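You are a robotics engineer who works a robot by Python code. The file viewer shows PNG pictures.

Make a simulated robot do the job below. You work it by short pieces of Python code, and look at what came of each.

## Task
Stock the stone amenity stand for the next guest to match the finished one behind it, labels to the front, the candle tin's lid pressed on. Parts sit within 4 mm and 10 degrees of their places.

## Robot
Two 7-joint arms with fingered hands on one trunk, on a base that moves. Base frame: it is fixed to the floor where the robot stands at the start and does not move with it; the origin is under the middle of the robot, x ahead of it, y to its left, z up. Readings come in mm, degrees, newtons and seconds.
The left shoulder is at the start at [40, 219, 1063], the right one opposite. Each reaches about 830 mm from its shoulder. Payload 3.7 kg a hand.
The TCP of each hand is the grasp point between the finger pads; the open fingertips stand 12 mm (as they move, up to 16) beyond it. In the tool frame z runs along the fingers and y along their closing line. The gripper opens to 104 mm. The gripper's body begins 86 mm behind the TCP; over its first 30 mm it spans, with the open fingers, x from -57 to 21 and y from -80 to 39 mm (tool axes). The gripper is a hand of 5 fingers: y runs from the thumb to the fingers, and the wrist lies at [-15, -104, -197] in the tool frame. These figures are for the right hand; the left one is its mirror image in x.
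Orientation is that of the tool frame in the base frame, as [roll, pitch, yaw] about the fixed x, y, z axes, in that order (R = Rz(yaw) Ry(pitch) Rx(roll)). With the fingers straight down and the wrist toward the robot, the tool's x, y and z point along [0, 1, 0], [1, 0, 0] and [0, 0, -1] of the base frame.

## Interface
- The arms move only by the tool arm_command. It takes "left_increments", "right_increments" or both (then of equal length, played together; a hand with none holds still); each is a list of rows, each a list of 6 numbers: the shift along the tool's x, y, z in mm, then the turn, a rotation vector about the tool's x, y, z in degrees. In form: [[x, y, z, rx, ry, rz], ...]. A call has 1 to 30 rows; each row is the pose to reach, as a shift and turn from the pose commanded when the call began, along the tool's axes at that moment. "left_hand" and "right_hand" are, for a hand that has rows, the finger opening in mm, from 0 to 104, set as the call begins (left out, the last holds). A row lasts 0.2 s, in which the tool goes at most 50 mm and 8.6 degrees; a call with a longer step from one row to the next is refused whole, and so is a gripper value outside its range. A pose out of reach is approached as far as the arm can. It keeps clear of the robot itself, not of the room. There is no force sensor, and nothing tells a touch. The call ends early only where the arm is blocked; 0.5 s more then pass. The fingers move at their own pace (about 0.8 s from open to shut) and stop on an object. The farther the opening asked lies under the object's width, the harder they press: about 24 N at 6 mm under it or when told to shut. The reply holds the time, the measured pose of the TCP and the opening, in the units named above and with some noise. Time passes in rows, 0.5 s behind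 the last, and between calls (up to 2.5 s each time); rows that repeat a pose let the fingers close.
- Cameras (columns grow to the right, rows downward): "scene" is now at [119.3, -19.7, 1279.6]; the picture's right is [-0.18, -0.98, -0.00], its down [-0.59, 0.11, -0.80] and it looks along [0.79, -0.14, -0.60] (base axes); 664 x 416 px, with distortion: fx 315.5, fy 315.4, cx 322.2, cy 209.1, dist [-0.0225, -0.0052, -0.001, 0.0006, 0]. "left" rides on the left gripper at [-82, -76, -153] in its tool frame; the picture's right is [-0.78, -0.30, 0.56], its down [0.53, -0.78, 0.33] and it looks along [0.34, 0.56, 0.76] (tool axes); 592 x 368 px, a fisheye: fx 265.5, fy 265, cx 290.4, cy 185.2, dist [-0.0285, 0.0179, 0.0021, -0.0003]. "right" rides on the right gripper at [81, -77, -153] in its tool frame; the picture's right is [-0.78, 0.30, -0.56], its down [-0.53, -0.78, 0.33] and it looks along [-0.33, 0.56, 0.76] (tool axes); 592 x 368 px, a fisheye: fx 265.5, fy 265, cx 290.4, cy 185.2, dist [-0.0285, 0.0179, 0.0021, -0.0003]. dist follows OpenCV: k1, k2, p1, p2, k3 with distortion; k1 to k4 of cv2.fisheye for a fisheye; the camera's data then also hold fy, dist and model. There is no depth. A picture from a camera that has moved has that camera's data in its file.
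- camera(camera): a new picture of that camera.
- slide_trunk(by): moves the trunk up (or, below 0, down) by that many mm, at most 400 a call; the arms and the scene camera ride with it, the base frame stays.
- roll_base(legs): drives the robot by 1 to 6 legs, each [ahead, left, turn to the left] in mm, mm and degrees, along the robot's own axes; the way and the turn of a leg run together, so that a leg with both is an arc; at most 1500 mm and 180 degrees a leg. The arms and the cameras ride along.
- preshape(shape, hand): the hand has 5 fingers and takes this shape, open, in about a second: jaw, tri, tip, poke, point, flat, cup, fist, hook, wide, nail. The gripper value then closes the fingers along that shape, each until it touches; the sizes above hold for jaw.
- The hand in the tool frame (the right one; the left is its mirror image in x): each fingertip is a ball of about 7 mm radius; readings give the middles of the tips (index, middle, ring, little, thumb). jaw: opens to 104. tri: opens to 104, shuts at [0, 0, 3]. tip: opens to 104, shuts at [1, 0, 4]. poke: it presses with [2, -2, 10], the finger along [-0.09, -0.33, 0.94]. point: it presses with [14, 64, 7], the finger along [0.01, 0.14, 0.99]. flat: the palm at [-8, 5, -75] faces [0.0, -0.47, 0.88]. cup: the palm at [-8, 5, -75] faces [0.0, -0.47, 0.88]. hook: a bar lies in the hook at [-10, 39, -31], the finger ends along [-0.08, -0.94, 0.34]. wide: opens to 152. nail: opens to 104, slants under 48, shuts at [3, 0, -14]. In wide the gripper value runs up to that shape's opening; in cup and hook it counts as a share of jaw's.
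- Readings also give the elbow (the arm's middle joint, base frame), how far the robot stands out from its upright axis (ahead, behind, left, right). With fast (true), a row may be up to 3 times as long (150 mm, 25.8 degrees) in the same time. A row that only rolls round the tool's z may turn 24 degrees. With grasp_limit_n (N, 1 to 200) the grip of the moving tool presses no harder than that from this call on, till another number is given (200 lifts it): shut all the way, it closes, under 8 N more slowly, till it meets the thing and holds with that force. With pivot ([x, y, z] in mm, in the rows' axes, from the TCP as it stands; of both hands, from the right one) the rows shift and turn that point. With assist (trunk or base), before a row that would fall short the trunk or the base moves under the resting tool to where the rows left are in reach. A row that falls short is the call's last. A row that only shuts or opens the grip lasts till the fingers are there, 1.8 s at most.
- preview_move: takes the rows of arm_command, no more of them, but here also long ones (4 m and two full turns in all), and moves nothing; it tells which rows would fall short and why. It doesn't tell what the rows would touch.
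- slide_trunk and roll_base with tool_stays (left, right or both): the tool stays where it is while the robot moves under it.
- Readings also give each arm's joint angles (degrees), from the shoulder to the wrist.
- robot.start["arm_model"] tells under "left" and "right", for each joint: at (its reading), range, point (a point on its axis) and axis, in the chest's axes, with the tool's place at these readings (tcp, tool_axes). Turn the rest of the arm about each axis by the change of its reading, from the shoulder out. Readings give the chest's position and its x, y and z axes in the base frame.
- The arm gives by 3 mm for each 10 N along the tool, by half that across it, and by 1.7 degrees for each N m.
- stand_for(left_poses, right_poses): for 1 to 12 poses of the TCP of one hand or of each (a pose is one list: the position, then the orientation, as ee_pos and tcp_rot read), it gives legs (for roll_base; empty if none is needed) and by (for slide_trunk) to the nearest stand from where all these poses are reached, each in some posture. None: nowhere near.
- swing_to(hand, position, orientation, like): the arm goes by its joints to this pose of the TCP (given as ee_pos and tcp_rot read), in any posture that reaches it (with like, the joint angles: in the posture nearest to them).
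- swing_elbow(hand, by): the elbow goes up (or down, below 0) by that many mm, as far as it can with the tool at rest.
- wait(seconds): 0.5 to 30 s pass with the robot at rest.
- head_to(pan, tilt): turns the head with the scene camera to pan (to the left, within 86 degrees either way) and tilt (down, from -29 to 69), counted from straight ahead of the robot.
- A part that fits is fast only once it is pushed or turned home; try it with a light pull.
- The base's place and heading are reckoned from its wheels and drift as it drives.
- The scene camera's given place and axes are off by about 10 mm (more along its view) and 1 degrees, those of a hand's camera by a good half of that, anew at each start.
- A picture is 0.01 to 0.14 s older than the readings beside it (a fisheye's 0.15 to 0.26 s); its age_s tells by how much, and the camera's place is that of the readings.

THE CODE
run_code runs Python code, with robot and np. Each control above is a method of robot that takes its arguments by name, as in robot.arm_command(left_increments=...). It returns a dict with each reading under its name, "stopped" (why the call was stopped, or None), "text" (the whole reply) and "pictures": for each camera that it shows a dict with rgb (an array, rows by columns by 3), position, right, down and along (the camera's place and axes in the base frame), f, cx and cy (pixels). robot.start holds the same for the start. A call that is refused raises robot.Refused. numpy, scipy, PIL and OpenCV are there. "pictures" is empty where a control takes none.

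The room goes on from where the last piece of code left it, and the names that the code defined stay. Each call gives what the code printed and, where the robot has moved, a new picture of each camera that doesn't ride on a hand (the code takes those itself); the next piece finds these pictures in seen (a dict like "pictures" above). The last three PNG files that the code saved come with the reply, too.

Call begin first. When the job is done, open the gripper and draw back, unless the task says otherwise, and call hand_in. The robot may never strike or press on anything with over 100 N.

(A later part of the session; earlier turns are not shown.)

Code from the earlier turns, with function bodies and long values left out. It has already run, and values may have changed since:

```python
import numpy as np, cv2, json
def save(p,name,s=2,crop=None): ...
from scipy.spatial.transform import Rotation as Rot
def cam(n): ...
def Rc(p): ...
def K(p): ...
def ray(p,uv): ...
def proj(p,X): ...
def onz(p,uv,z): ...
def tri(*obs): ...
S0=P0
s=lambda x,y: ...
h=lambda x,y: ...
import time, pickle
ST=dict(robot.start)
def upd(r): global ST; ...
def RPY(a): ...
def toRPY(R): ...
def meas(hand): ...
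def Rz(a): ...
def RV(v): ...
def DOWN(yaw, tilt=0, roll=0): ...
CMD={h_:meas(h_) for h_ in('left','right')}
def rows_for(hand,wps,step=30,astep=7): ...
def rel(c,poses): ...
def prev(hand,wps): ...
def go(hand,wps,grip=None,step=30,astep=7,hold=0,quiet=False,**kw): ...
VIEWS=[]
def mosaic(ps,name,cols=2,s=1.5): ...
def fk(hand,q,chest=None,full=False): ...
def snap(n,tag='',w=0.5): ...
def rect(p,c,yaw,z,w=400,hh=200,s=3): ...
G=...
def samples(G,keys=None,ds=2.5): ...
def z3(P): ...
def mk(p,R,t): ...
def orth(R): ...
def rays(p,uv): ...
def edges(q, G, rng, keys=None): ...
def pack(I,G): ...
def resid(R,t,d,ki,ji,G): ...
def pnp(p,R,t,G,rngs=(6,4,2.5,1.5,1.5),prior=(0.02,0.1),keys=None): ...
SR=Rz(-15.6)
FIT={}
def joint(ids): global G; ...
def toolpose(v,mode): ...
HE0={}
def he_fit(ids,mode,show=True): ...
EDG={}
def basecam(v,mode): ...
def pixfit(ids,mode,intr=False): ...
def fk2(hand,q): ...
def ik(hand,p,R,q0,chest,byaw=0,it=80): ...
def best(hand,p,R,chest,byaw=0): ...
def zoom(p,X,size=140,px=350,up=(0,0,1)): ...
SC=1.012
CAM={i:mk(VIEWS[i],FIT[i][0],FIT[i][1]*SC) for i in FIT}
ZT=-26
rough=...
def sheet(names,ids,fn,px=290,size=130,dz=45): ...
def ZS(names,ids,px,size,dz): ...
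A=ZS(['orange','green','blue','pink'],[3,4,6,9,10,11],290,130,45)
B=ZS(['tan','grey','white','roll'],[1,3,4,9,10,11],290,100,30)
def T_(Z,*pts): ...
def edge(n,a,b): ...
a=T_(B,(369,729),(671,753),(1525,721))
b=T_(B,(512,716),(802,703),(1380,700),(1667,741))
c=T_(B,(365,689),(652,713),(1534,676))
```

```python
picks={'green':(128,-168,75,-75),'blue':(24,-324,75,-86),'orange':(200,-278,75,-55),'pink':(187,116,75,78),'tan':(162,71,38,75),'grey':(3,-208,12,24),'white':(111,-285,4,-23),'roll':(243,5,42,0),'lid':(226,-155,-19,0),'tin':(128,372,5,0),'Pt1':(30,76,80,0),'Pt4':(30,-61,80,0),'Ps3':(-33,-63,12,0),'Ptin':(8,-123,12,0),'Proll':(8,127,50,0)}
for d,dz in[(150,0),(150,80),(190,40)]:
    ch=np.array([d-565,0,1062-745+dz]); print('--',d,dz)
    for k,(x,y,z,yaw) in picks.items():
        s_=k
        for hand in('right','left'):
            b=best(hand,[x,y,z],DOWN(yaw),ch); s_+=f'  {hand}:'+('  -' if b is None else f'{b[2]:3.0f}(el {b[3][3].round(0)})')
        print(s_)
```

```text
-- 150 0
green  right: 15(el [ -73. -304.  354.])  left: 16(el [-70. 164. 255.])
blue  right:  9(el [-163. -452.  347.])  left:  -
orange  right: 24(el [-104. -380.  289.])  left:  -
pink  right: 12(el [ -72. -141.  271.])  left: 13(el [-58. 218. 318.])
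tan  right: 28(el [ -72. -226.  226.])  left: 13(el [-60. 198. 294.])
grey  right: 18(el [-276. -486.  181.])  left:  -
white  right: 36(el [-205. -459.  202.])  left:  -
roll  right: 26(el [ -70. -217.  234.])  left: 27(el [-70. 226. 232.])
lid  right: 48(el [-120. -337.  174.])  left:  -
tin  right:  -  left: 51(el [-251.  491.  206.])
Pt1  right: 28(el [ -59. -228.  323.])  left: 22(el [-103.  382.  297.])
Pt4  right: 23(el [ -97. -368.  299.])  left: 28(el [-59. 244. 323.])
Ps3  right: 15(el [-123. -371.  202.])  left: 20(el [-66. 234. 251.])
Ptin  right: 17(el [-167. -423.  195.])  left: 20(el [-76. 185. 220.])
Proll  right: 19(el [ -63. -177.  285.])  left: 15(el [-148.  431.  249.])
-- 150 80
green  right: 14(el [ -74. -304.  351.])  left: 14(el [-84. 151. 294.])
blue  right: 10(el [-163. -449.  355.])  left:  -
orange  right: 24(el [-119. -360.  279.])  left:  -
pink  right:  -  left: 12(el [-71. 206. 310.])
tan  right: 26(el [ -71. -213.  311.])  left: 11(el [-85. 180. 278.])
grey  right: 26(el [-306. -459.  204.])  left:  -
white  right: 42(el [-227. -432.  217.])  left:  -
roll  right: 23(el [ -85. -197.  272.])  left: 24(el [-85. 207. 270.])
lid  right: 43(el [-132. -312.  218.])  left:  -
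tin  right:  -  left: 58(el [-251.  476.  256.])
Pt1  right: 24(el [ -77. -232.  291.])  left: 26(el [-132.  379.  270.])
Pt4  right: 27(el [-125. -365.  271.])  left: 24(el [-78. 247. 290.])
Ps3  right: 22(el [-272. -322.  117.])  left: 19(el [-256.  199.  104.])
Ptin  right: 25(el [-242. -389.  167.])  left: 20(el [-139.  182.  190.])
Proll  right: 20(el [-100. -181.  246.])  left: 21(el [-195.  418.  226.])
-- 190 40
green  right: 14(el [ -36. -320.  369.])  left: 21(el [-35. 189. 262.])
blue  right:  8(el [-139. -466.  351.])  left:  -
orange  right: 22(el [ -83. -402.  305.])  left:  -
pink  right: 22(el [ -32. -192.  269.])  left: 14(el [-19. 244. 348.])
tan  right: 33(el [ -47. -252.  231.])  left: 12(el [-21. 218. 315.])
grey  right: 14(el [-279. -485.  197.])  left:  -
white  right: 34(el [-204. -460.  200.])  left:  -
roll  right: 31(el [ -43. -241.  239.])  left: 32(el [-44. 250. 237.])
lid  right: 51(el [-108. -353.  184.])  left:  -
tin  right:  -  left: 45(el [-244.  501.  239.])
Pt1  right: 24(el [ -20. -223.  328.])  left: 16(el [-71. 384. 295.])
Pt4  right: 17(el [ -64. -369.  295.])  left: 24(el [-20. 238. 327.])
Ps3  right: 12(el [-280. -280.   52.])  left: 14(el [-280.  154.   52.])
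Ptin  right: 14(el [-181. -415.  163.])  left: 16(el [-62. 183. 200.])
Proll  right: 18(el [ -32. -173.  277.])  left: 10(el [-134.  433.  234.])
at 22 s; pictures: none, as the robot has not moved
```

```python
def sync():
    for h_ in('left','right'): CMD[h_]=meas(h_)
def mv(hand,wps,grip=None,step=30,astep=7,fix=1,tol=0.6,quiet=False,**kw):
    CMD[hand]=meas(hand)
    ok=go(hand,wps,grip,step,astep,quiet=True,**kw)
    p,R=wps[-1]; p=np.array(p,float)
    for i in range(fix):
        pm,Rm=meas(hand)
        if not ok or (np.linalg.norm(pm-p)<tol and Rot.from_matrix(R.T@Rm).magnitude()<0.005): break
        CMD[hand]=(pm,Rm); ok=go(hand,[(p,R)],quiet=True,hold=1)
    pm,Rm=meas(hand)
    if not quiet: print(hand,'at',pm,toRPY(Rm),'err',pm-p,round(Rot.from_matrix(R.T@Rm).magnitude()*57.3,2),'open',ST[hand+'_opening'],'q',np.array(ST[hand+'_joint angles']),'el',np.array(ST[hand+'_elbow']))
    return ok
print(prev('right',[([430,-260,980],DOWN(10))])); print(prev('left',[([470,230,980],DOWN(-10))]))
mv('right',[([430,-260,980],DOWN(10))])
snap('left'); mv('left',[([520,130,961],DOWN(-10))]); a=snap('left'); mv('left',[([470,230,980],DOWN(-10))]); b=snap('left')
r=upd(robot.slide_trunk(by=80)); print(r['stopped'],ST['chest position'])
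r=upd(robot.roll_base(legs=[[0,0,-15.4],[150,50,0]])); print(r['text'])
upd(robot.head_to(pan=-5,tilt=50))
```

```text
every row is in reach
right fingertips at the last pose, as now bent (base frame): [[485.0, -242.0, 980.0], [489.0, -258.0, 979.0], [492.0, -275.0, 983.0], [493.0, -290.0, 1002.0], [371.0, -268.0, 980.0]]
every row is in reach
left fingertips at the last pose, as now bent (base frame): [[524.0, 215.0, 978.0], [528.0, 232.0, 977.0], [532.0, 248.0, 981.0], [532.0, 264.0, 1000.0], [410.0, 241.0, 979.0]]
right at [ 429.9 -258.1  980.8] [-179.7    0.1   99.8] err [-0.1  1.9  0.8] 0.37 open 103.8 q [-35.4 113.1  52.  124.8  87.1 -63.8  47.3] el [ 130.1 -506.2 1168.7]
left at [520.3 130.2 961.5] [179.8   0.1  80. ] err [0.3 0.2 0.5] 0.22 open 103.7 q [  68.1   29.1  -40.9  107.6   48.2 -105.2   40.7] el [312.4 364.2 973.2]
left at [468.2 230.7 978.2] [-179.9   -0.1   79.9] err [-1.8  0.7 -1.8] 0.17 open 103.7 q [  67.9   50.9  -37.   118.    65.  -101.2   39.3] el [ 239.2  456.4 1001.6]
None [1.6, 0.9, 1143.0]
t: 34.7
left_ee_pos: [672.3, 108.0, 1060.3]
left_tcp_rot: [-179.9, -0.2, 64.7]
left_opening: 103.7
left_shape: jaw
left_fingertips: [[-6.4, 57.4, 3.1], [11.6, 58.7, 4.2], [28.0, 59.9, 0.1], [42.4, 57.8, -20.0], [-0.3, -58.7, 2.1]]
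left_joint angles: [68.1, 51.2, -37.4, 118.2, 65.2, -100.9, 39.6]
left_elbow: [510.6, 387.2, 1079.7]
right_ee_pos: [506.8, -352.1, 1060.2]
right_tcp_rot: [-179.8, -0.4, 84.6]
right_opening: 103.8
right_shape: jaw
right_fingertips: [[5.9, 58.1, 2.4], [-11.4, 58.7, 4.0], [-28.6, 58.9, -0.2], [-42.4, 56.8, -19.3], [-0.3, -58.7, 2.0]]
right_joint angles: [-36.5, 112.4, 53.4, 124.7, 87.1, -64.3, 46.9]
right_elbow: [149.3, -513.1, 1244.4]
trunk travel left (down, up): [-380.0, 92.0]
robot x, y, heading: [158.8, 9.8, -15.1]
stands out: [546.0, 356.0, 537.0, 581.0]
chest position: [161.3, 8.1, 1142.1]
chest axes: [[0.9648, -0.2631, -0.0019], [0.2631, 0.9648, 0.0001], [0.0018, -0.0006, 1.0]]
head pan, tilt: [-10.0, 40.0]
at 36 s; pictures: scene
```

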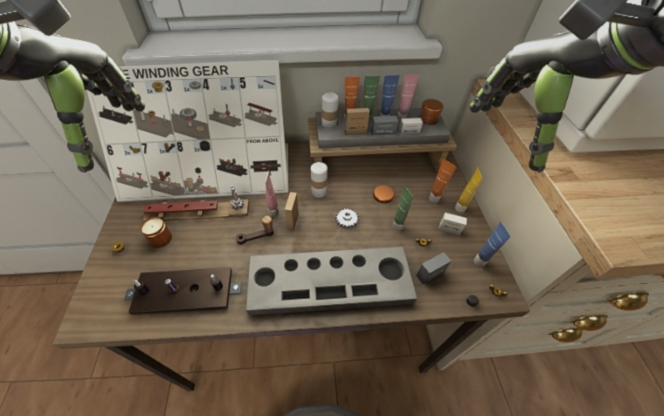

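```python
EP0=len(VIEWS)
SO1=np.array([544.5,-144.5,744.]); SR1=Rz(-15.35)
def B_(p,R=None):
    return SO1+SR1@np.array(p,float) if R is None else (SO1+SR1@np.array(p,float),SR1@R)
def S_(p,R=None):
    return SR1.T@(np.array(p,float)-SO1) if R is None else (SR1.T@(np.array(p,float)-SO1),SR1.T@R)
def loc(v,rngs=(8,6,4,2.5,1.5,1.5),init=None):
    t,R=S_(v['position'],orth(Rc(v))) if init is None else init
    FIT[v['id']]=F=pnp(v,R,t/SC,G,rngs=rngs); e,I=edges(mk(v,F[0],F[1]),G,1.5); EDG[v['id']]=(e,)+pack(I,G); return F
mv('right',[B_([-40,-100,180],DOWN(0))])
a=snap('right'); F=loc(a); print(meas('right')[0],F[1],F[5])
for d in([2,0,0],[2,0,0],[-2,0,0],[-2,0,0],[0,2,0],[0,2,0],[0,-2,0],[0,-2,0],[0,0,2],[0,0,2],[0,0,-2],[0,0,-2]):
    p0=meas('right')[0]; go('right',[(CMD['right'][0]+SR1@d,CMD['right'][1])],quiet=True); p1=meas('right')[0]; v=snap('right'); p2=meas('right')[0]
    F2=pnp(v,F[0],F[1],G,rngs=(4,2.5,1.5),prior=(0.01,100)); print(d,SR1.T@(p1-p0),SR1.T@(p2-p0),(F2[1]-F[1])*SC); F=F2; VIEWS.pop()
save(a,'a.png')
```

```text
right at [ 478.6 -230.5  922.8] [180.    0.1  74.4] err [-0.9 -0.2 -1.2] 0.27 open 103.8 q [-59.2 137.8  51.  143.   50.8 -70.1 109.9] el [ 296.9 -466.2 1260. ]
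[ 478.7 -230.5  922.9] [-119.8  -22.1  328. ] 0.10761641404068316
[2, 0, 0] [ 1.3 -1.7  0.5] [ 1.3 -1.8  0.5] [ 1.1 -0.7  0.3]
[2, 0, 0] [2.8 2.  0.3] [2.7 2.  0.4] [1.9 0.3 0. ]
[-2, 0, 0] [-2.6 -1.3 -1.3] [-2.6 -1.2 -1.2] [-2.2 -0.4  0.1]
[-2, 0, 0] [-2.1 -0.9 -1.8] [-2.2 -1.4 -1.7] [-2.1 -0.1 -0.8]
[0, 2, 0] [-1.2  3.2  0.9] [-1.3  3.2  0.9] [-0.1  1.8  0.2]
[0, 2, 0] [1.2 1.  0.8] [1.1 1.  0.7] [0.2 2.5 0. ]
[0, -2, 0] [-0.4 -1.7  0.6] [-0.3 -1.8  0.9] [-0.5 -2.  -0.4]
[0, -2, 0] [-0.3 -1.5 -1.5] [-0.2 -1.5 -1.5] [ 0.  -1.8  0. ]
[0, 0, 2] [-1.5 -0.6  1.8] [-1.5 -0.6  1.8] [-0.1 -0.2  2.3]
[0, 0, 2] [0.4 0.  3.4] [0.4 0.  3.4] [-0.1 -0.5  2.1]
[0, 0, -2] [ 0.4  0.6 -1.8] [ 0.5  0.7 -1.9] [-0.   0.3 -0.9]
[0, 0, -2] [ 0.6 -1.5 -3.8] [ 0.5 -1.4 -3.7] [ 0.8 -0.6 -2.9]
at 52 s; pictures: scene, a.png
```

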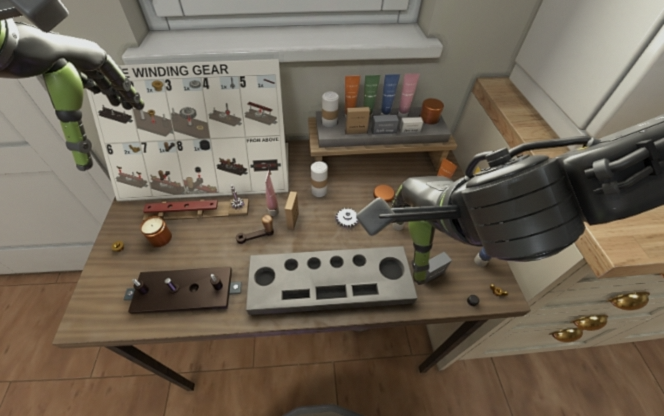

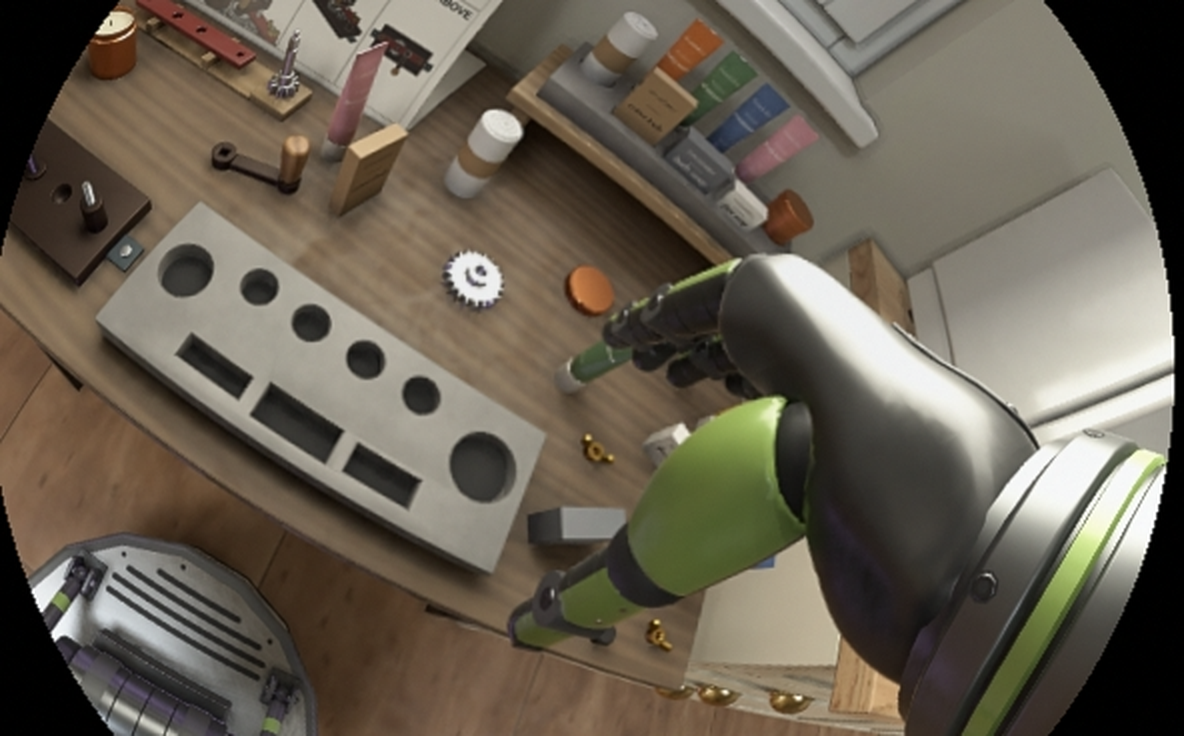

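```python
def mv(hand,wps,grip=None,step=30,astep=7,quiet=False,**kw):
    # waypoints in the stand frame; keeps the commanded chain, nudged toward the readings
    W=[B_(p,R) for p,R in wps]
    ok=go(hand,W,grip,step,astep,quiet=True,**kw)
    pm,Rm=S_(*meas(hand)); p,R=wps[-1]
    if not quiet: print(hand,'at',pm,'err',pm-p,Rot.from_matrix(Rm@R.T).as_rotvec(degrees=True),'open',ST[hand+'_opening'],'q',np.array(ST[hand+'_joint angles']).round(0),'el',S_(ST[hand+'_elbow']).round(0))
    return ok
def pv(hand,wps):
    t=prev(hand,[B_(p,R) for p,R in wps]); return True if t.startswith('every') else t.split('\n')[0]
def blend(hand,k=0.4):
    p,R=CMD[hand]; pm,Rm=meas(hand); CMD[hand]=(p+k*(pm-p),R@RV(k*Rot.from_matrix(R.T@Rm).as_rotvec(degrees=True)))
def tour(hand,L):
    out=[]
    for p,R in L:
        t=pv(hand,[(p,R)])
        if t is not True: print('skip',p,t); continue
        if not mv(hand,[(p,R)]): break
        blend(hand); v=snap(hand); out.append(v)
        try: F=loc(v); print('   view',v['id'],len(F[2]),round(F[5],2))
        except Exception as e: print('   no fit',e); FIT.pop(v['id'],None)
    return out
out=tour('right',[([0,-100,170],DOWN(0,20,0)),([0,-60,170],DOWN(10,25,20)),([60,-100,180],DOWN(0,-20,0)),([50,-100,180],DOWN(0,0,-20)),([60,-60,170],DOWN(35,0,15)),([60,-40,170],DOWN(65,10,15))])
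mosaic(out,'a.png')
```

```text
right at [  -0.7 -103.7  166.3] err [-0.7 -3.7 -3.7] [ 0.2  0.3 -0.3] open 103.8 q [-60. 141.  52. 120.  84. -59.  79.] el [-142. -363.  514.]
   view 17 520 0.09
right at [ -0.9 -61.1 169. ] err [-0.9 -1.1 -1. ] [-0.1  0.1 -0.2] open 103.8 q [-63. 138.  52. 114. 100. -44.  65.] el [-145. -372.  502.]
   view 18 472 0.11
right at [ 56.8 -98.3 179.7] err [-3.2  1.7 -0.3] [-0.  -0.2 -0. ] open 103.8 q [-65. 142.  45. 134.  23. -72. 120.] el [-130. -356.  499.]
   view 19 424 0.14
skip [50, -100, 180] right hand would fall short: row 1 (row 1: joint 1, 2 at its end (1 is at the shoulder); short by 4.0 mm and 11.0 degrees; another posture of the arm reaches the last pose; with assist the robot looks for a place from which the rows are in reach)
right at [ 60.  -61.5 169.3] err [ 0.  -1.5 -0.7] [-0.2 -0.  -0.1] open 103.8 q [-56. 144.  34. 110. 108. -12.  24.] el [-146. -353.  532.]
   view 20 502 0.11
skip [60, -40, 170] right hand would fall short: row 1 (row 1: joint 1, 2 at its end (1 is at the shoulder); short by 5.0 mm and 7.0 degrees; another posture of the arm reaches the last pose; with assist the robot looks for a place from which the rows are in reach)
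at 61 s; pictures: scene, a.png
```

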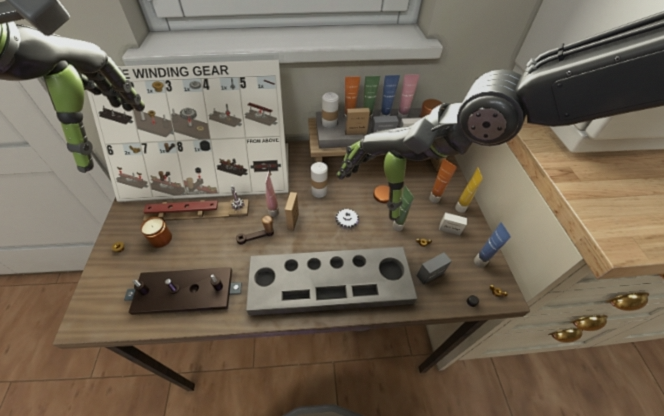

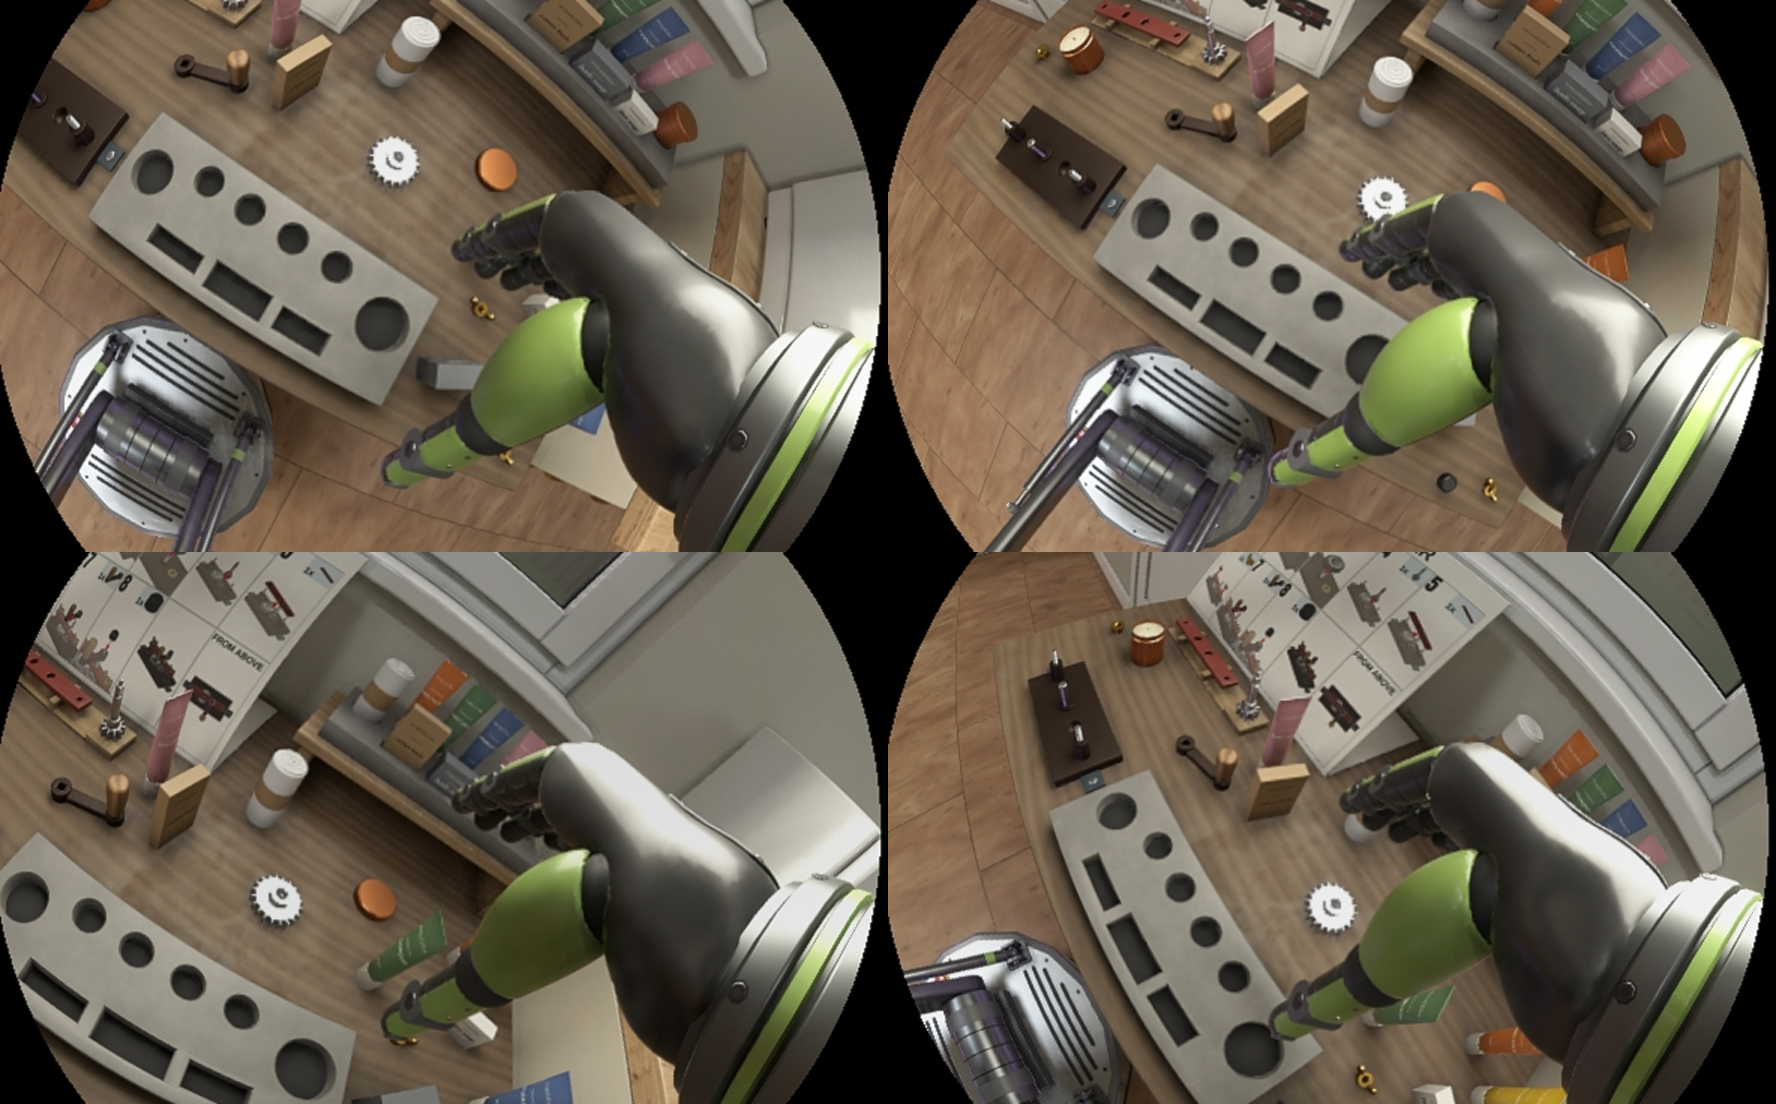

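```python
def chest(): return np.array(ST['chest position'])
BY=-15.1
def iks(hand,p,R,q0): 
    pb,Rb=B_(p,R); q,e,m,pts=ik(hand,pb,Rb,q0,chest(),BY); return q.round(0),round(e,1),round(m,0),S_(pts[3]).round(0)
for q0 in([69,40,-38,100,50,-100,39],[90,60,-60,100,70,-70,39],[60,60,-30,100,70,-80,39]):
    print(iks('right',[60,-100,260],DOWN(20),q0))
mv('right',[([60,-100,260],DOWN(20))])
```

```text
(array([ 90.,  52., -79., 120.,  69., -75.,  49.]), np.float64(0.0), np.float64(24.0), array([-159., -409.,  405.]))
(array([ 92.,  53., -80., 120.,  69., -74.,  50.]), np.float64(0.0), np.float64(24.0), array([-160., -410.,  409.]))
(array([ 91.,  52., -79., 120.,  69., -75.,  49.]), np.float64(0.0), np.float64(24.0), array([-159., -410.,  405.]))
right at [  58.9 -101.6  262.3] err [-1.1 -1.6  2.3] [ 0.  -0.  -0.2] open 103.8 q [-37. 144.  35. 120.  84. -34.  62.] el [-200. -351.  600.]
at 62 s; pictures: scene
```

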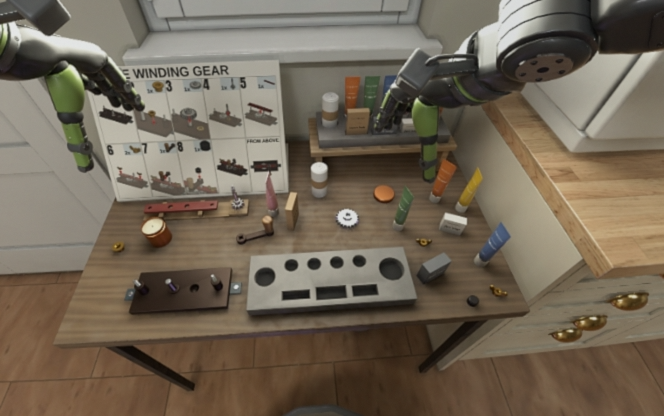

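```python
def fks(hand,q):
    p,R,pts,_=fk2(hand,q); B=Rz(BY); return S_(B@p+chest(),B@R)+(np.array([S_(B@x+chest()) for x in pts]),)
q0=np.array(ST['right_joint angles']); q1=np.array([90,52,-79,120,69,-75,49.])
for t in np.linspace(0,1,9):
    p,R,pts=fks('right',q0+(q1-q0)*t); print(round(t,2),p.round(0),'el',pts[3].round(0),'wr',pts[5].round(0))
a=snap('scene'); F=loc(a); print(F[1],F[5],len(F[2]),S_(a['position'])); cs=mk(a,F[0],F[1]*SC)
for uv in[(598,277),(472,80),(588,152),(545,112)]: print(uv,onz(cs,uv,155))
```

```text
0.0 [ 59. -99. 263.] el [-199. -347.  601.] wr [ -35. -148.  460.]
0.12 [  73. -225.  308.] el [-273. -399.  598.] wr [ -50. -240.  494.]
0.25 [  55. -315.  319.] el [-334. -441.  562.] wr [ -77. -314.  500.]
0.38 [  35. -355.  299.] el [-368. -471.  504.] wr [ -98. -360.  479.]
0.5 [  29. -346.  265.] el [-368. -486.  440.] wr [ -98. -371.  447.]
0.62 [  39. -295.  240.] el [-335. -487.  387.] wr [ -79. -347.  423.]
0.75 [  51. -223.  232.] el [-279. -473.  359.] wr [ -53. -294.  417.]
0.88 [  56. -150.  239.] el [-214. -446.  365.] wr [ -35. -223.  430.]
1.0 [ 54. -95. 254.] el [-158. -408.  403.] wr [ -35. -146.  453.]
[-279.4   37.   555.1] 0.09218273191368011 526 [-302.9   38.9  593.7]
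(598, 277) [-109.4 -375.3  155. ]
(472, 80) [ 433.2 -392.9  155. ]
(588, 152) [ 152.6 -526.   155. ]
(545, 112) [ 289.3 -508.8  155. ]
at 63 s; pictures: scene
```

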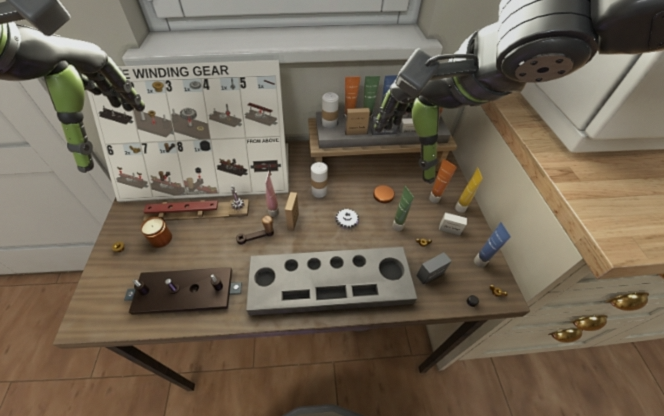

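```python
def swing(hand,p,R,like=None):
    pb,Rb=B_(p,R); a=dict(hand=hand,position=pb.tolist(),orientation=toRPY(Rb).tolist())
    if like is not None: a['like']=[float(x) for x in like]
    r=upd(robot.swing_to(**a)); CMD[hand]=(pb,Rb); pm,Rm=S_(*meas(hand))
    print('swing',r['stopped'],pm,'q',np.array(ST[hand+'_joint angles']).round(0),'el',S_(ST[hand+'_elbow']).round(0))
    if np.linalg.norm(pm-p)>6: CMD[hand]=meas(hand)
swing('right',[60,-100,260],DOWN(20),q1)
out=tour('right',[([40,-40,170],DOWN(60,0,10)),([40,-100,170],DOWN(0,0,-20)),([20,-100,170],DOWN(-35,0,0)),([20,-130,170],DOWN(-55,15,0)),([0,-60,110],DOWN(0,0,0)),([-20,-60,70],DOWN(0,10,0))])
mosaic(out,'a.png')
```

```text
swing None [  59.6 -100.2  259.7] q [ 86.  51. -74. 120.  66. -77.  48.] el [-159. -409.  393.]
right at [ 39.  -39.1 172.3] err [-1.   0.9  2.3] [ 0.1 -0.   0. ] open 103.8 q [ 72.  46. -74. 106.  90. -59.  -2.] el [-149. -391.  338.]
   view 22 519 0.11
right at [  39.1 -101.5  170.1] err [-0.9 -1.5  0.1] [-0.  -0.4 -0.1] open 103.8 q [  79.   35.  -87.  122.   40. -106.   74.] el [-106. -341.  355.]
   view 23 459 0.12
right at [ 19.7 -99.5 168.5] err [-0.3  0.5 -1.5] [-0.2  0.3 -0.3] open 103.8 q [  89.   36.  -95.  124.   55. -106.  120.] el [ -99. -341.  392.]
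   view 24 500 0.1
right at [  21.9 -130.3  169.3] err [ 1.9 -0.3 -0.7] [ 0.1 -0.   0.2] open 103.8 q [  88.   43.  -90.  116.   70. -103.  126.] el [-123. -373.  391.]
   view 25 510 0.11
right at [ -0.7 -59.1 110.4] err [-0.7  0.9  0.4] [-0.2  0.1  0. ] open 103.8 q [  83.   40. -104.  129.   36.  -83.   98.] el [-118. -364.  369.]
   view 26 492 0.16
right at [-20.6 -59.5  69.6] err [-0.6  0.5 -0.4] [ 0.2  0.2 -0.1] open 103.8 q [  81.   39. -105.  125.   45.  -78.   95.] el [-118. -360.  354.]
   view 27 476 0.18
at 81 s; pictures: scene, a.png
```

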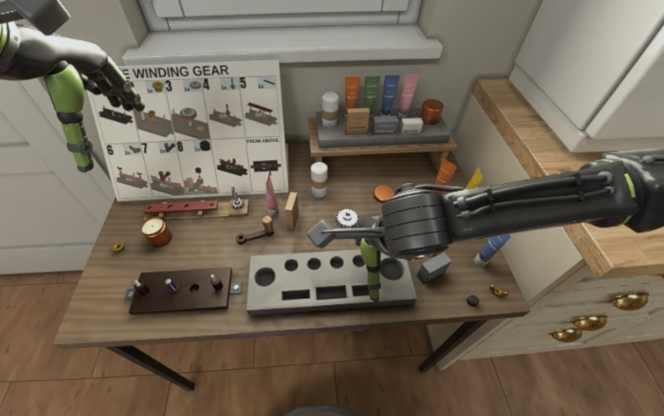

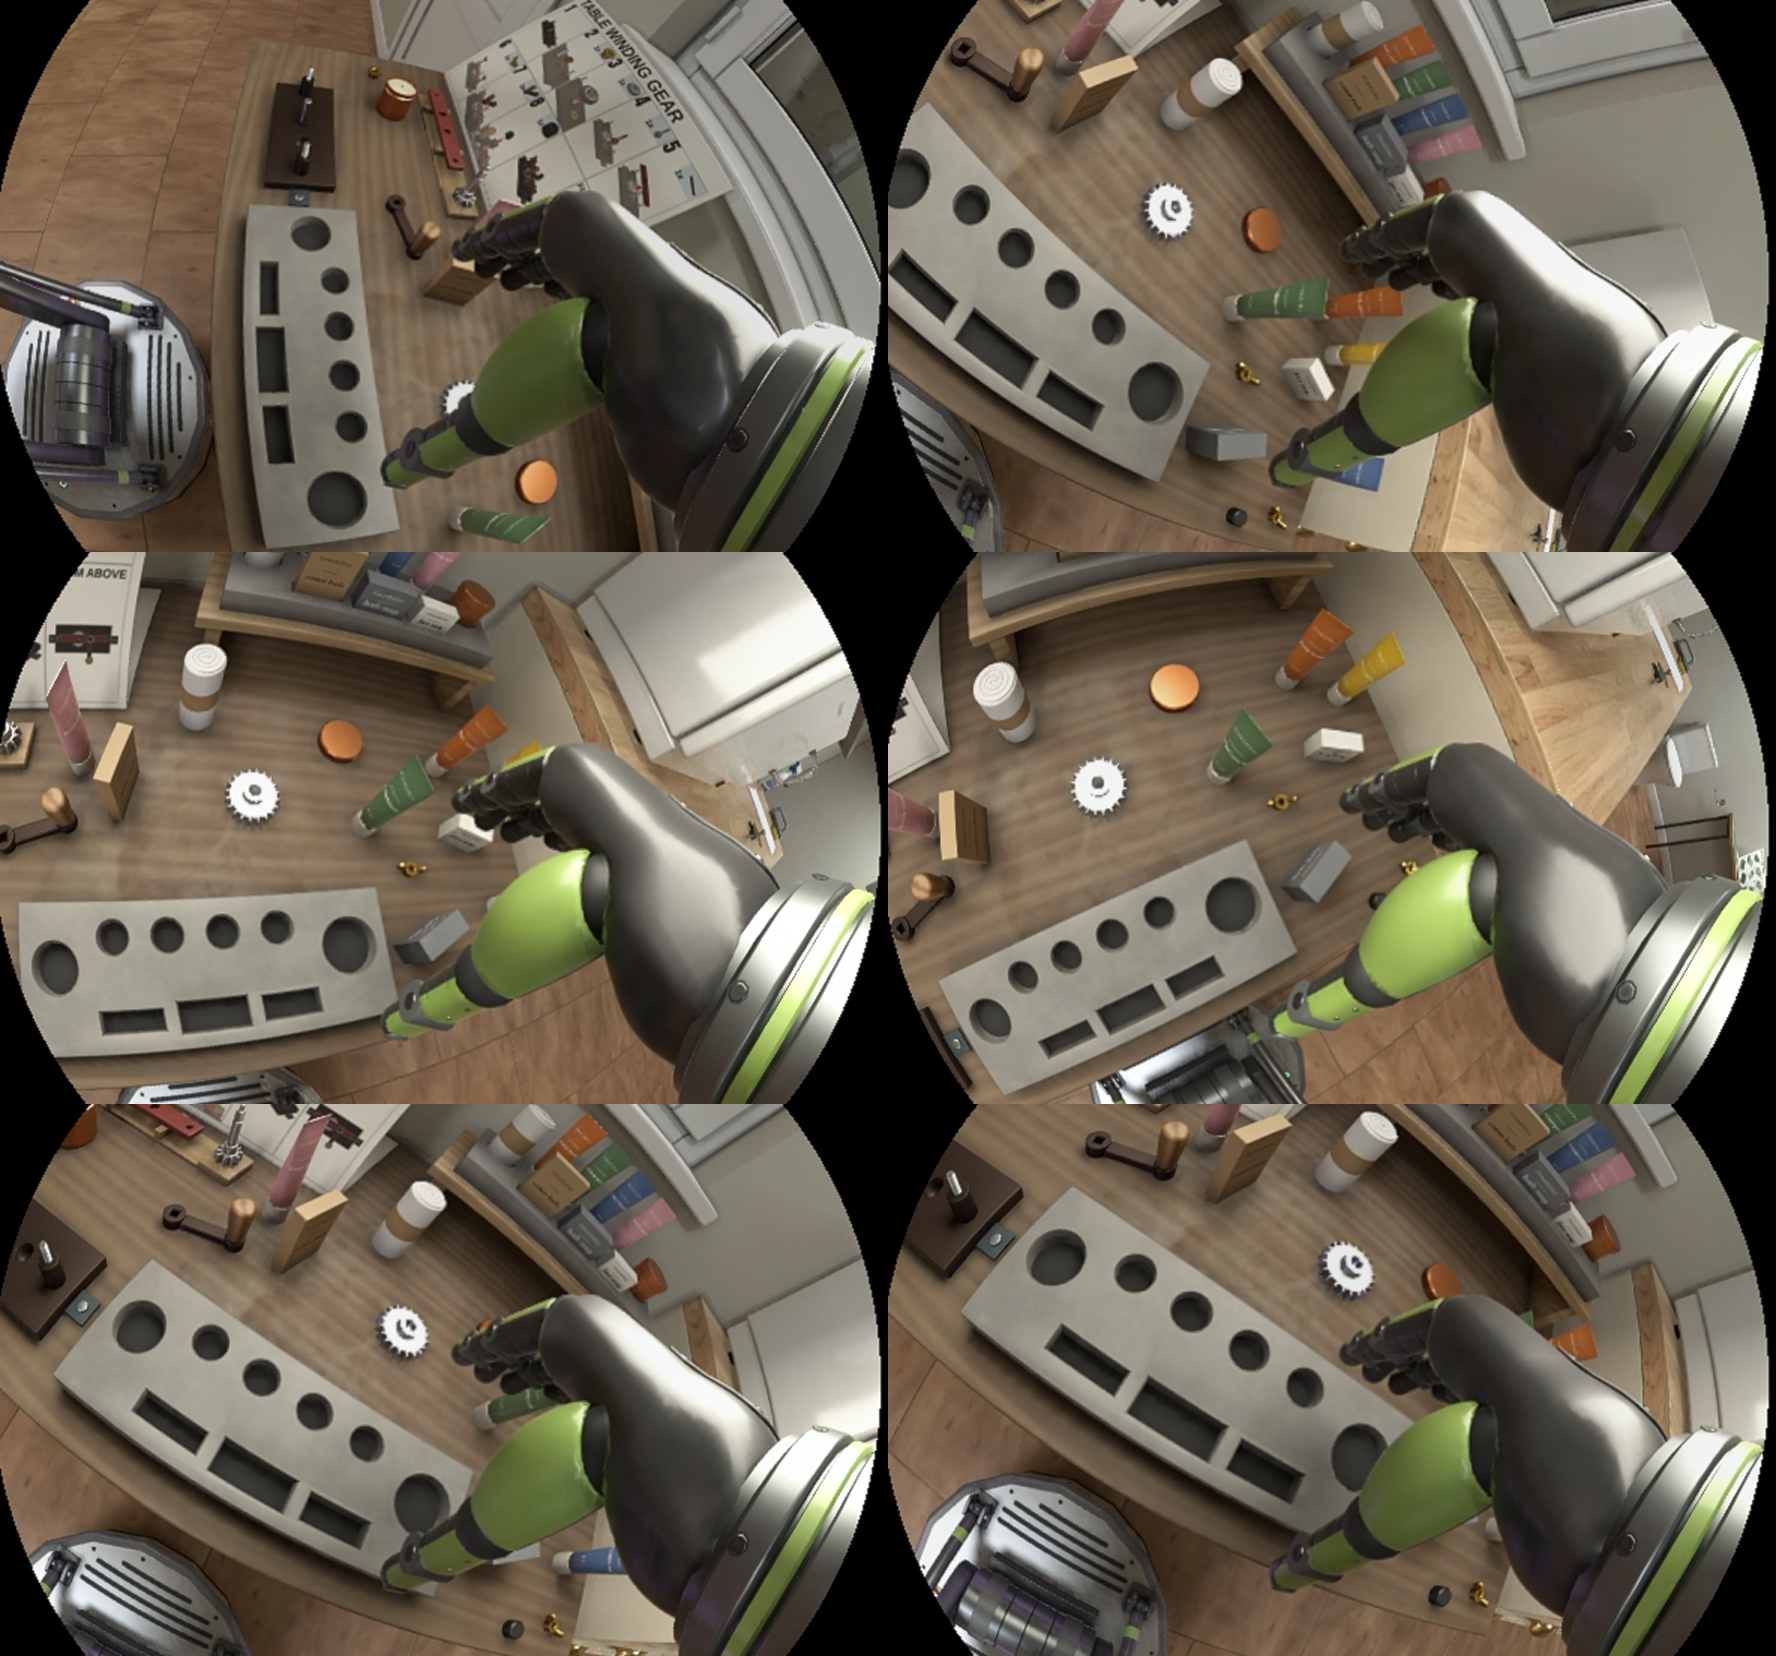

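```python
mv('right',[([-20,-60,190],DOWN(0)),([20,-260,260],DOWN(0))]); snap('right'); 
CMD['left']=meas('left'); print(S_(*meas('left'))[0])
out=tour('left',[([60,240,220],DOWN(-10,0,0)),([20,120,170],DOWN(0,20,0)),([30,80,170],DOWN(-30,0,-15)),([60,60,170],DOWN(-65,0,-10)),([30,130,170],DOWN(0,0,18)),([20,130,170],DOWN(40,10,0)),([0,70,90],DOWN(0,10,0)),([60,330,160],DOWN(0,10,0))])
mosaic(out,'a.png')
```

```text
right at [  18.5 -260.6  259.4] err [-1.5 -0.6 -0.6] [0.2 0.1 0.1] open 103.8 q [101.  79. -90. 127.  70. -73.  51.] el [-295. -481.  417.]
[ 56.2 277.  315.9]
left at [ 60.  240.1 219.1] err [-0.   0.1 -0.9] [0.2 0.1 0.1] open 103.7 q [ 56.  49. -45. 122.  52. -91.  45.] el [-185.  495.  291.]
   view 29 480 0.13
left at [ 18.2 120.4 171.5] err [-1.8  0.4  1.5] [ 0.1 -0.1  0.1] open 103.7 q [  68.   29.  -66.  111.   59. -104.   71.] el [-100.  400.  306.]
   view 30 523 0.13
left at [ 28.8  77.  171.2] err [-1.2 -3.   1.2] [-0. -0.  0.] open 103.7 q [ 59.  38. -62. 117.  57. -70.  46.] el [-145.  445.  279.]
   view 31 494 0.1
left at [ 61.6  57.3 170. ] err [ 1.6 -2.7  0. ] [-0.2  0.  -0.3] open 103.7 q [ 65.  29. -63.  94.  83. -69.  -5.] el [-110.  406.  295.]
   view 32 525 0.15
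left at [ 30.5 131.1 171.3] err [0.5 1.1 1.3] [ 0.1 -0.2  0.2] open 103.7 q [  75.   24.  -82.  118.   39. -112.   76.] el [-84. 379. 325.]
   view 33 426 0.08
left at [ 18.6 130.5 167.9] err [-1.4  0.5 -2.1] [ 0.3  0.1 -0.1] open 103.7 q [  87.   27.  -91.  114.   64. -105.  124.] el [-80. 391. 389.]
   view 34 503 0.13
left at [ 1.3 70.5 88.7] err [ 1.3  0.5 -1.3] [ 0.1 -0.1 -0.4] open 103.7 q [  83.   24. -102.  114.   50.  -81.   97.] el [-74. 377. 365.]
   view 35 507 0.1
left at [ 60.9 331.1 158.1] err [ 0.9  1.1 -1.9] [-0.1 -0.2 -0.2] open 103.7 q [ 92.  66. -99. 112.  66. -65.  53.] el [-220.  546.  407.]
   view 36 232 0.11
at 103 s; pictures: scene
```

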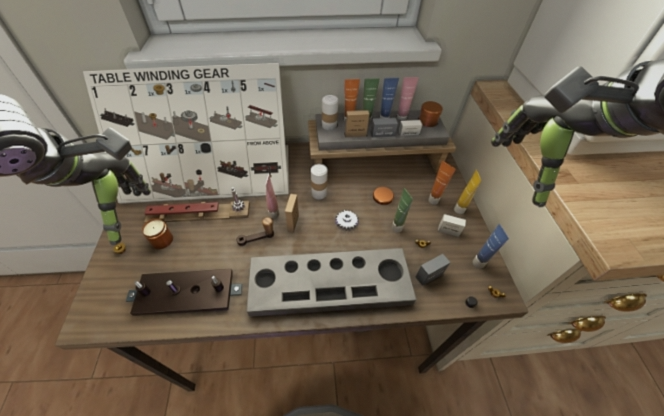

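```python
from scipy.sparse import lil_matrix
for i in(13,14,15,16,28):
    if VIEWS[i]['name']!='scene' and i not in FIT:
        try: F=loc(VIEWS[i]); print(i,VIEWS[i]['name'],len(F[2]),F[5])
        except Exception as e: print(i,e)
HEN={'right':(np.array([81.3,-76.8,-153.4]),None),'left':(None,None)}
for n in('left','right'):
    L=[]
    for v in VIEWS:
        if v['name']==n:
            p,R=toolpose(v,'m'); L.append((R.T@(v['position']-p),R.T@orth(Rc(v))))
    HE0[n]=(np.mean([l[0] for l in L],0),orth(np.mean([l[1] for l in L],0))); print(HE0[n][0],np.std([l[0] for l in L],0),len(L))
def toolavg(v):
    n=v['name']; p,R=toolpose(v,'m'); R2=orth(Rc(v))@HE0[n][1].T; R=orth(R+R2); p2=v['position']-R@HE0[n][0]; return (p+p2)/2,R
IDS=[i for i in FIT if VIEWS[i]['name']!='scene' and len(FIT[i][2])>200]
for i in IDS:
    if i not in EDG: e,I=edges(mk(VIEWS[i],*FIT[i][:2]),G,1.5); EDG[i]=(e,)+pack(I,G)
TA_={i:toolavg(VIEWS[i]) for i in IDS}
ks=list(G); g0=np.concatenate([G[k] for k in ks]); ng=len(g0)
def unG(x):
    o={};i=0
    for k in ks: o[k]=list(x[i:i+len(G[k])]); i+=len(G[k])
    return o
def intr(v,y):
    v=dict(v); v['f']=v['f']+y[0]; v['fy']=v['fy']+y[0]; v['cx']=v['cx']+y[1]; v['cy']=v['cy']+y[2]; v['dist']=v['dist']+np.array([y[3]/100,0,0,0]); return v
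NG=33+ng+2
def model(x,j):
    i=IDS[j]; v=VIEWS[i]; n=v['name']; ep=0 if i<EP0 else 6; so=SO1+x[ep:ep+3]; Rs=SR1@RV(x[ep+3:ep+6])
    y=x[13:23] if n=='right' else x[23:33]; z=x[NG+6*j:NG+6*j+6]
    p,R=TA_[i]; p=p+z[:3]; R=RV(z[3:])@R
    return intr(v,y[6:]),Rs.T@R@HE0[n][1]@RV(y[3:6]),Rs.T@(p+R@(HE0[n][0]+y[:3])-so)
def fBA(x,raw=False):
    g=unG(x[33:33+ng]); r=[]
    for j,i in enumerate(IDS):
        v,R,t=model(x,j); e,ki,ji=EDG[i]; rr=resid(R,t,rays(v,e),ki,ji,g); rr=rr/np.sqrt(1+(rr/0.4)**2); r.append(rr)
    if raw: return r
    z=x[NG:].reshape(-1,6)
    return np.r_[np.concatenate(r)/0.35,(z/[.7,.7,.7,.13,.13,.13]).ravel(),x[3:5]/.15,x[9:11]/.15,x[13:16]/5,x[16:19]/.7,x[19:23]/1.5,x[23:26]/5,x[26:29]/.7,x[29:33]/1.5,np.array(g['out'][:2])*100,(x[2]-x[8])/1,x[12],x[NG-2:NG]]
x0=np.zeros(NG+6*len(IDS)); x0[33:33+ng]=g0*1.01
m=len(fBA(x0)); Sp=lil_matrix((m,len(x0))); Sp[:,:NG]=1; o=0
for j,i in enumerate(IDS): Sp[o:o+len(EDG[i][0]),NG+6*j:NG+6*j+6]=1; o+=len(EDG[i][0])
for k in range(6*len(IDS)): Sp[o+k,NG+k]=1
from scipy.optimize._numdiff import approx_derivative
x=x0.copy()
# start from the PnP poses
for j,i in enumerate(IDS): pass
t0=time.time()
def fLS(x):
    return fBA(x)
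def gn(x,robust,n):
    global fBA_c
    for it in range(n):
        f0=robust(x); J=approx_derivative(robust,x,method='2-point',abs_step=1e-4,f0=f0,sparsity=Sp).toarray()
        dx=np.linalg.solve(J.T@J+1e-6*np.eye(len(x)),-J.T@f0); x=x+dx; print(round(f0@f0),end=' ')
    return x,J
def fplain(x):
    f=fBA(x); n=o; a=f[:n]*0.35; f[:n]=a/np.sqrt(np.maximum(1-(a/0.4)**2,1e-9))/0.35; return f
x,J=gn(x,fplain,4); x,J=gn(x,fBA,3); XB=x; sd=np.sqrt(np.diag(np.linalg.inv(J.T@J+1e-6*np.eye(len(x)))))
print(time.time()-t0)
np.set_printoptions(precision=2)
print('stand0',x[:6],'\nstand1',x[6:12],sd[6:12],'\nright',x[13:23],sd[13:23],'\nleft',x[23:33],sd[23:33]); print(unG(x[33:33+ng].round(2).tolist()))
print(np.c_[IDS,x[NG:].reshape(-1,6),[np.median(np.abs(r)) for r in fBA(x,True)]])
np.set_printoptions(precision=1)
```

```text
13 left 423 0.0898268141058333
14 left 502 0.07733440683880682
15 left 460 0.085558846061486
28 right 490 0.05836431701795483
[ -80.4  -76.6 -152.6] [0.6 0.8 0.7] 12
[  81.4  -76.4 -153.3] [0.8 0.7 0.8] 22
562927 6165 4431 4431 2700 2650 2643 30.63901114463806
stand0 [ 1.06  0.6  -7.53 -0.01 -0.21 -0.16] 
stand1 [ 3.22  1.28 -7.63  0.   -0.2  -0.09] [0.37 0.36 0.8  0.06 0.07 0.08] 
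right [-2.65 -2.11  6.24  0.4   0.07  0.18 -0.55  2.06  0.7  -0.01] [0.47 0.52 0.87 0.08 0.09 0.07 0.39 0.42 0.33 0.04] 
left [-0.26  1.62  8.42 -0.48 -0.48 -0.61 -0.49 -0.23  0.61 -0.01] [0.57 0.67 0.99 0.1  0.1  0.08 0.58 0.51 0.41 0.06]
{'roll': [8.39, 127.92, 20.56], 't1': [30.39, 75.98, 13.87], 't2': [30.43, 30.02, 13.85], 't3': [30.47, -15.96, 13.83], 't4': [30.45, -61.9, 13.85], 'tin': [8.5, -123.85, 25.32], 's1': [-33.2, 68.04, 8.83, 26.69], 's2': [-33.2, 1.01, 12.82, 28.83], 's3': [-33.16, -63.76, 10.84, 24.43], 'out': [0.0, -0.0, 57.49, 159.07]}
[[ 1.    0.01  0.02 -0.35  0.01  0.05  0.05  0.08]
 [ 2.   -0.51  0.73  0.14  0.02  0.01 -0.02  0.08]
 [ 3.    0.19  0.69  0.03  0.   -0.06 -0.05  0.07]
 [ 4.   -0.24  0.06 -0.22  0.08  0.07 -0.03  0.06]
 [ 5.   -0.14 -0.22 -0.27 -0.01  0.08  0.01  0.06]
 [ 6.    0.12 -0.17 -0.42 -0.02  0.05  0.12  0.07]
 [ 7.    0.1   0.44 -0.02 -0.13 -0.06  0.03  0.1 ]
 [ 8.    0.04  0.25 -0.11  0.09 -0.08 -0.02  0.1 ]
 [ 9.   -0.08 -0.16  0.08  0.06  0.08  0.04  0.12]
 [10.    0.26 -0.39  0.14 -0.01  0.09  0.02  0.13]
 [11.    0.13 -0.4   0.51  0.01  0.02 -0.05  0.09]
 [16.    0.09 -0.07 -0.53 -0.12 -0.1  -0.    0.1 ]
 [17.    0.01 -0.88  0.36  0.03 -0.05 -0.08  0.08]
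 [18.   -0.11  0.   -0.07 -0.    0.05 -0.03  0.1 ]
 [19.   -0.19 -0.61  0.77 -0.01 -0.04  0.06  0.13]
 [20.    0.44  0.69  0.22  0.02 -0.    0.06  0.09]
 [22.   -0.65  0.45 -0.95 -0.01  0.    0.06  0.1 ]
 [23.   -0.29 -0.08  0.43 -0.01  0.03 -0.03  0.11]
 [24.    0.05 -0.15 -0.13  0.05  0.03 -0.    0.1 ]
 [25.    0.37  0.43 -0.33  0.07  0.17  0.02  0.13]
 [26.   -0.14 -0.4   0.68  0.01 -0.04  0.06  0.14]
 [27.   -0.56  0.34  0.07  0.05 -0.06 -0.01  0.17]
 [29.   -0.04 -0.31 -0.46 -0.01  0.09 -0.    0.13]
 [30.    0.17 -0.85  0.16  0.02 -0.03  0.07  0.12]
 [31.    0.12 -0.03  0.15 -0.08  0.09 -0.08  0.09]
 [32.    0.97  0.54 -0.09  0.01 -0.   -0.08  0.13]
 [33.   -0.39  0.59 -0.71  0.04 -0.02 -0.06  0.08]
 [34.    0.42  0.46  0.74  0.05  0.13  0.07  0.14]
 [35.   -0.37 -0.12  0.13  0.01 -0.16  0.04  0.09]
 [36.    0.03  0.47 -0.4   0.04  0.   -0.03  0.13]
 [13.    0.06 -0.05 -0.28  0.    0.04  0.05  0.07]
 [14.    0.31 -0.32  0.41  0.01 -0.09 -0.    0.08]
 [15.   -0.15 -0.39  0.34 -0.   -0.03  0.07  0.1 ]
 [28.    0.38 -0.31  0.05  0.06 -0.04 -0.08  0.06]]
at 103 s; pictures: none, as the robot has not moved
```

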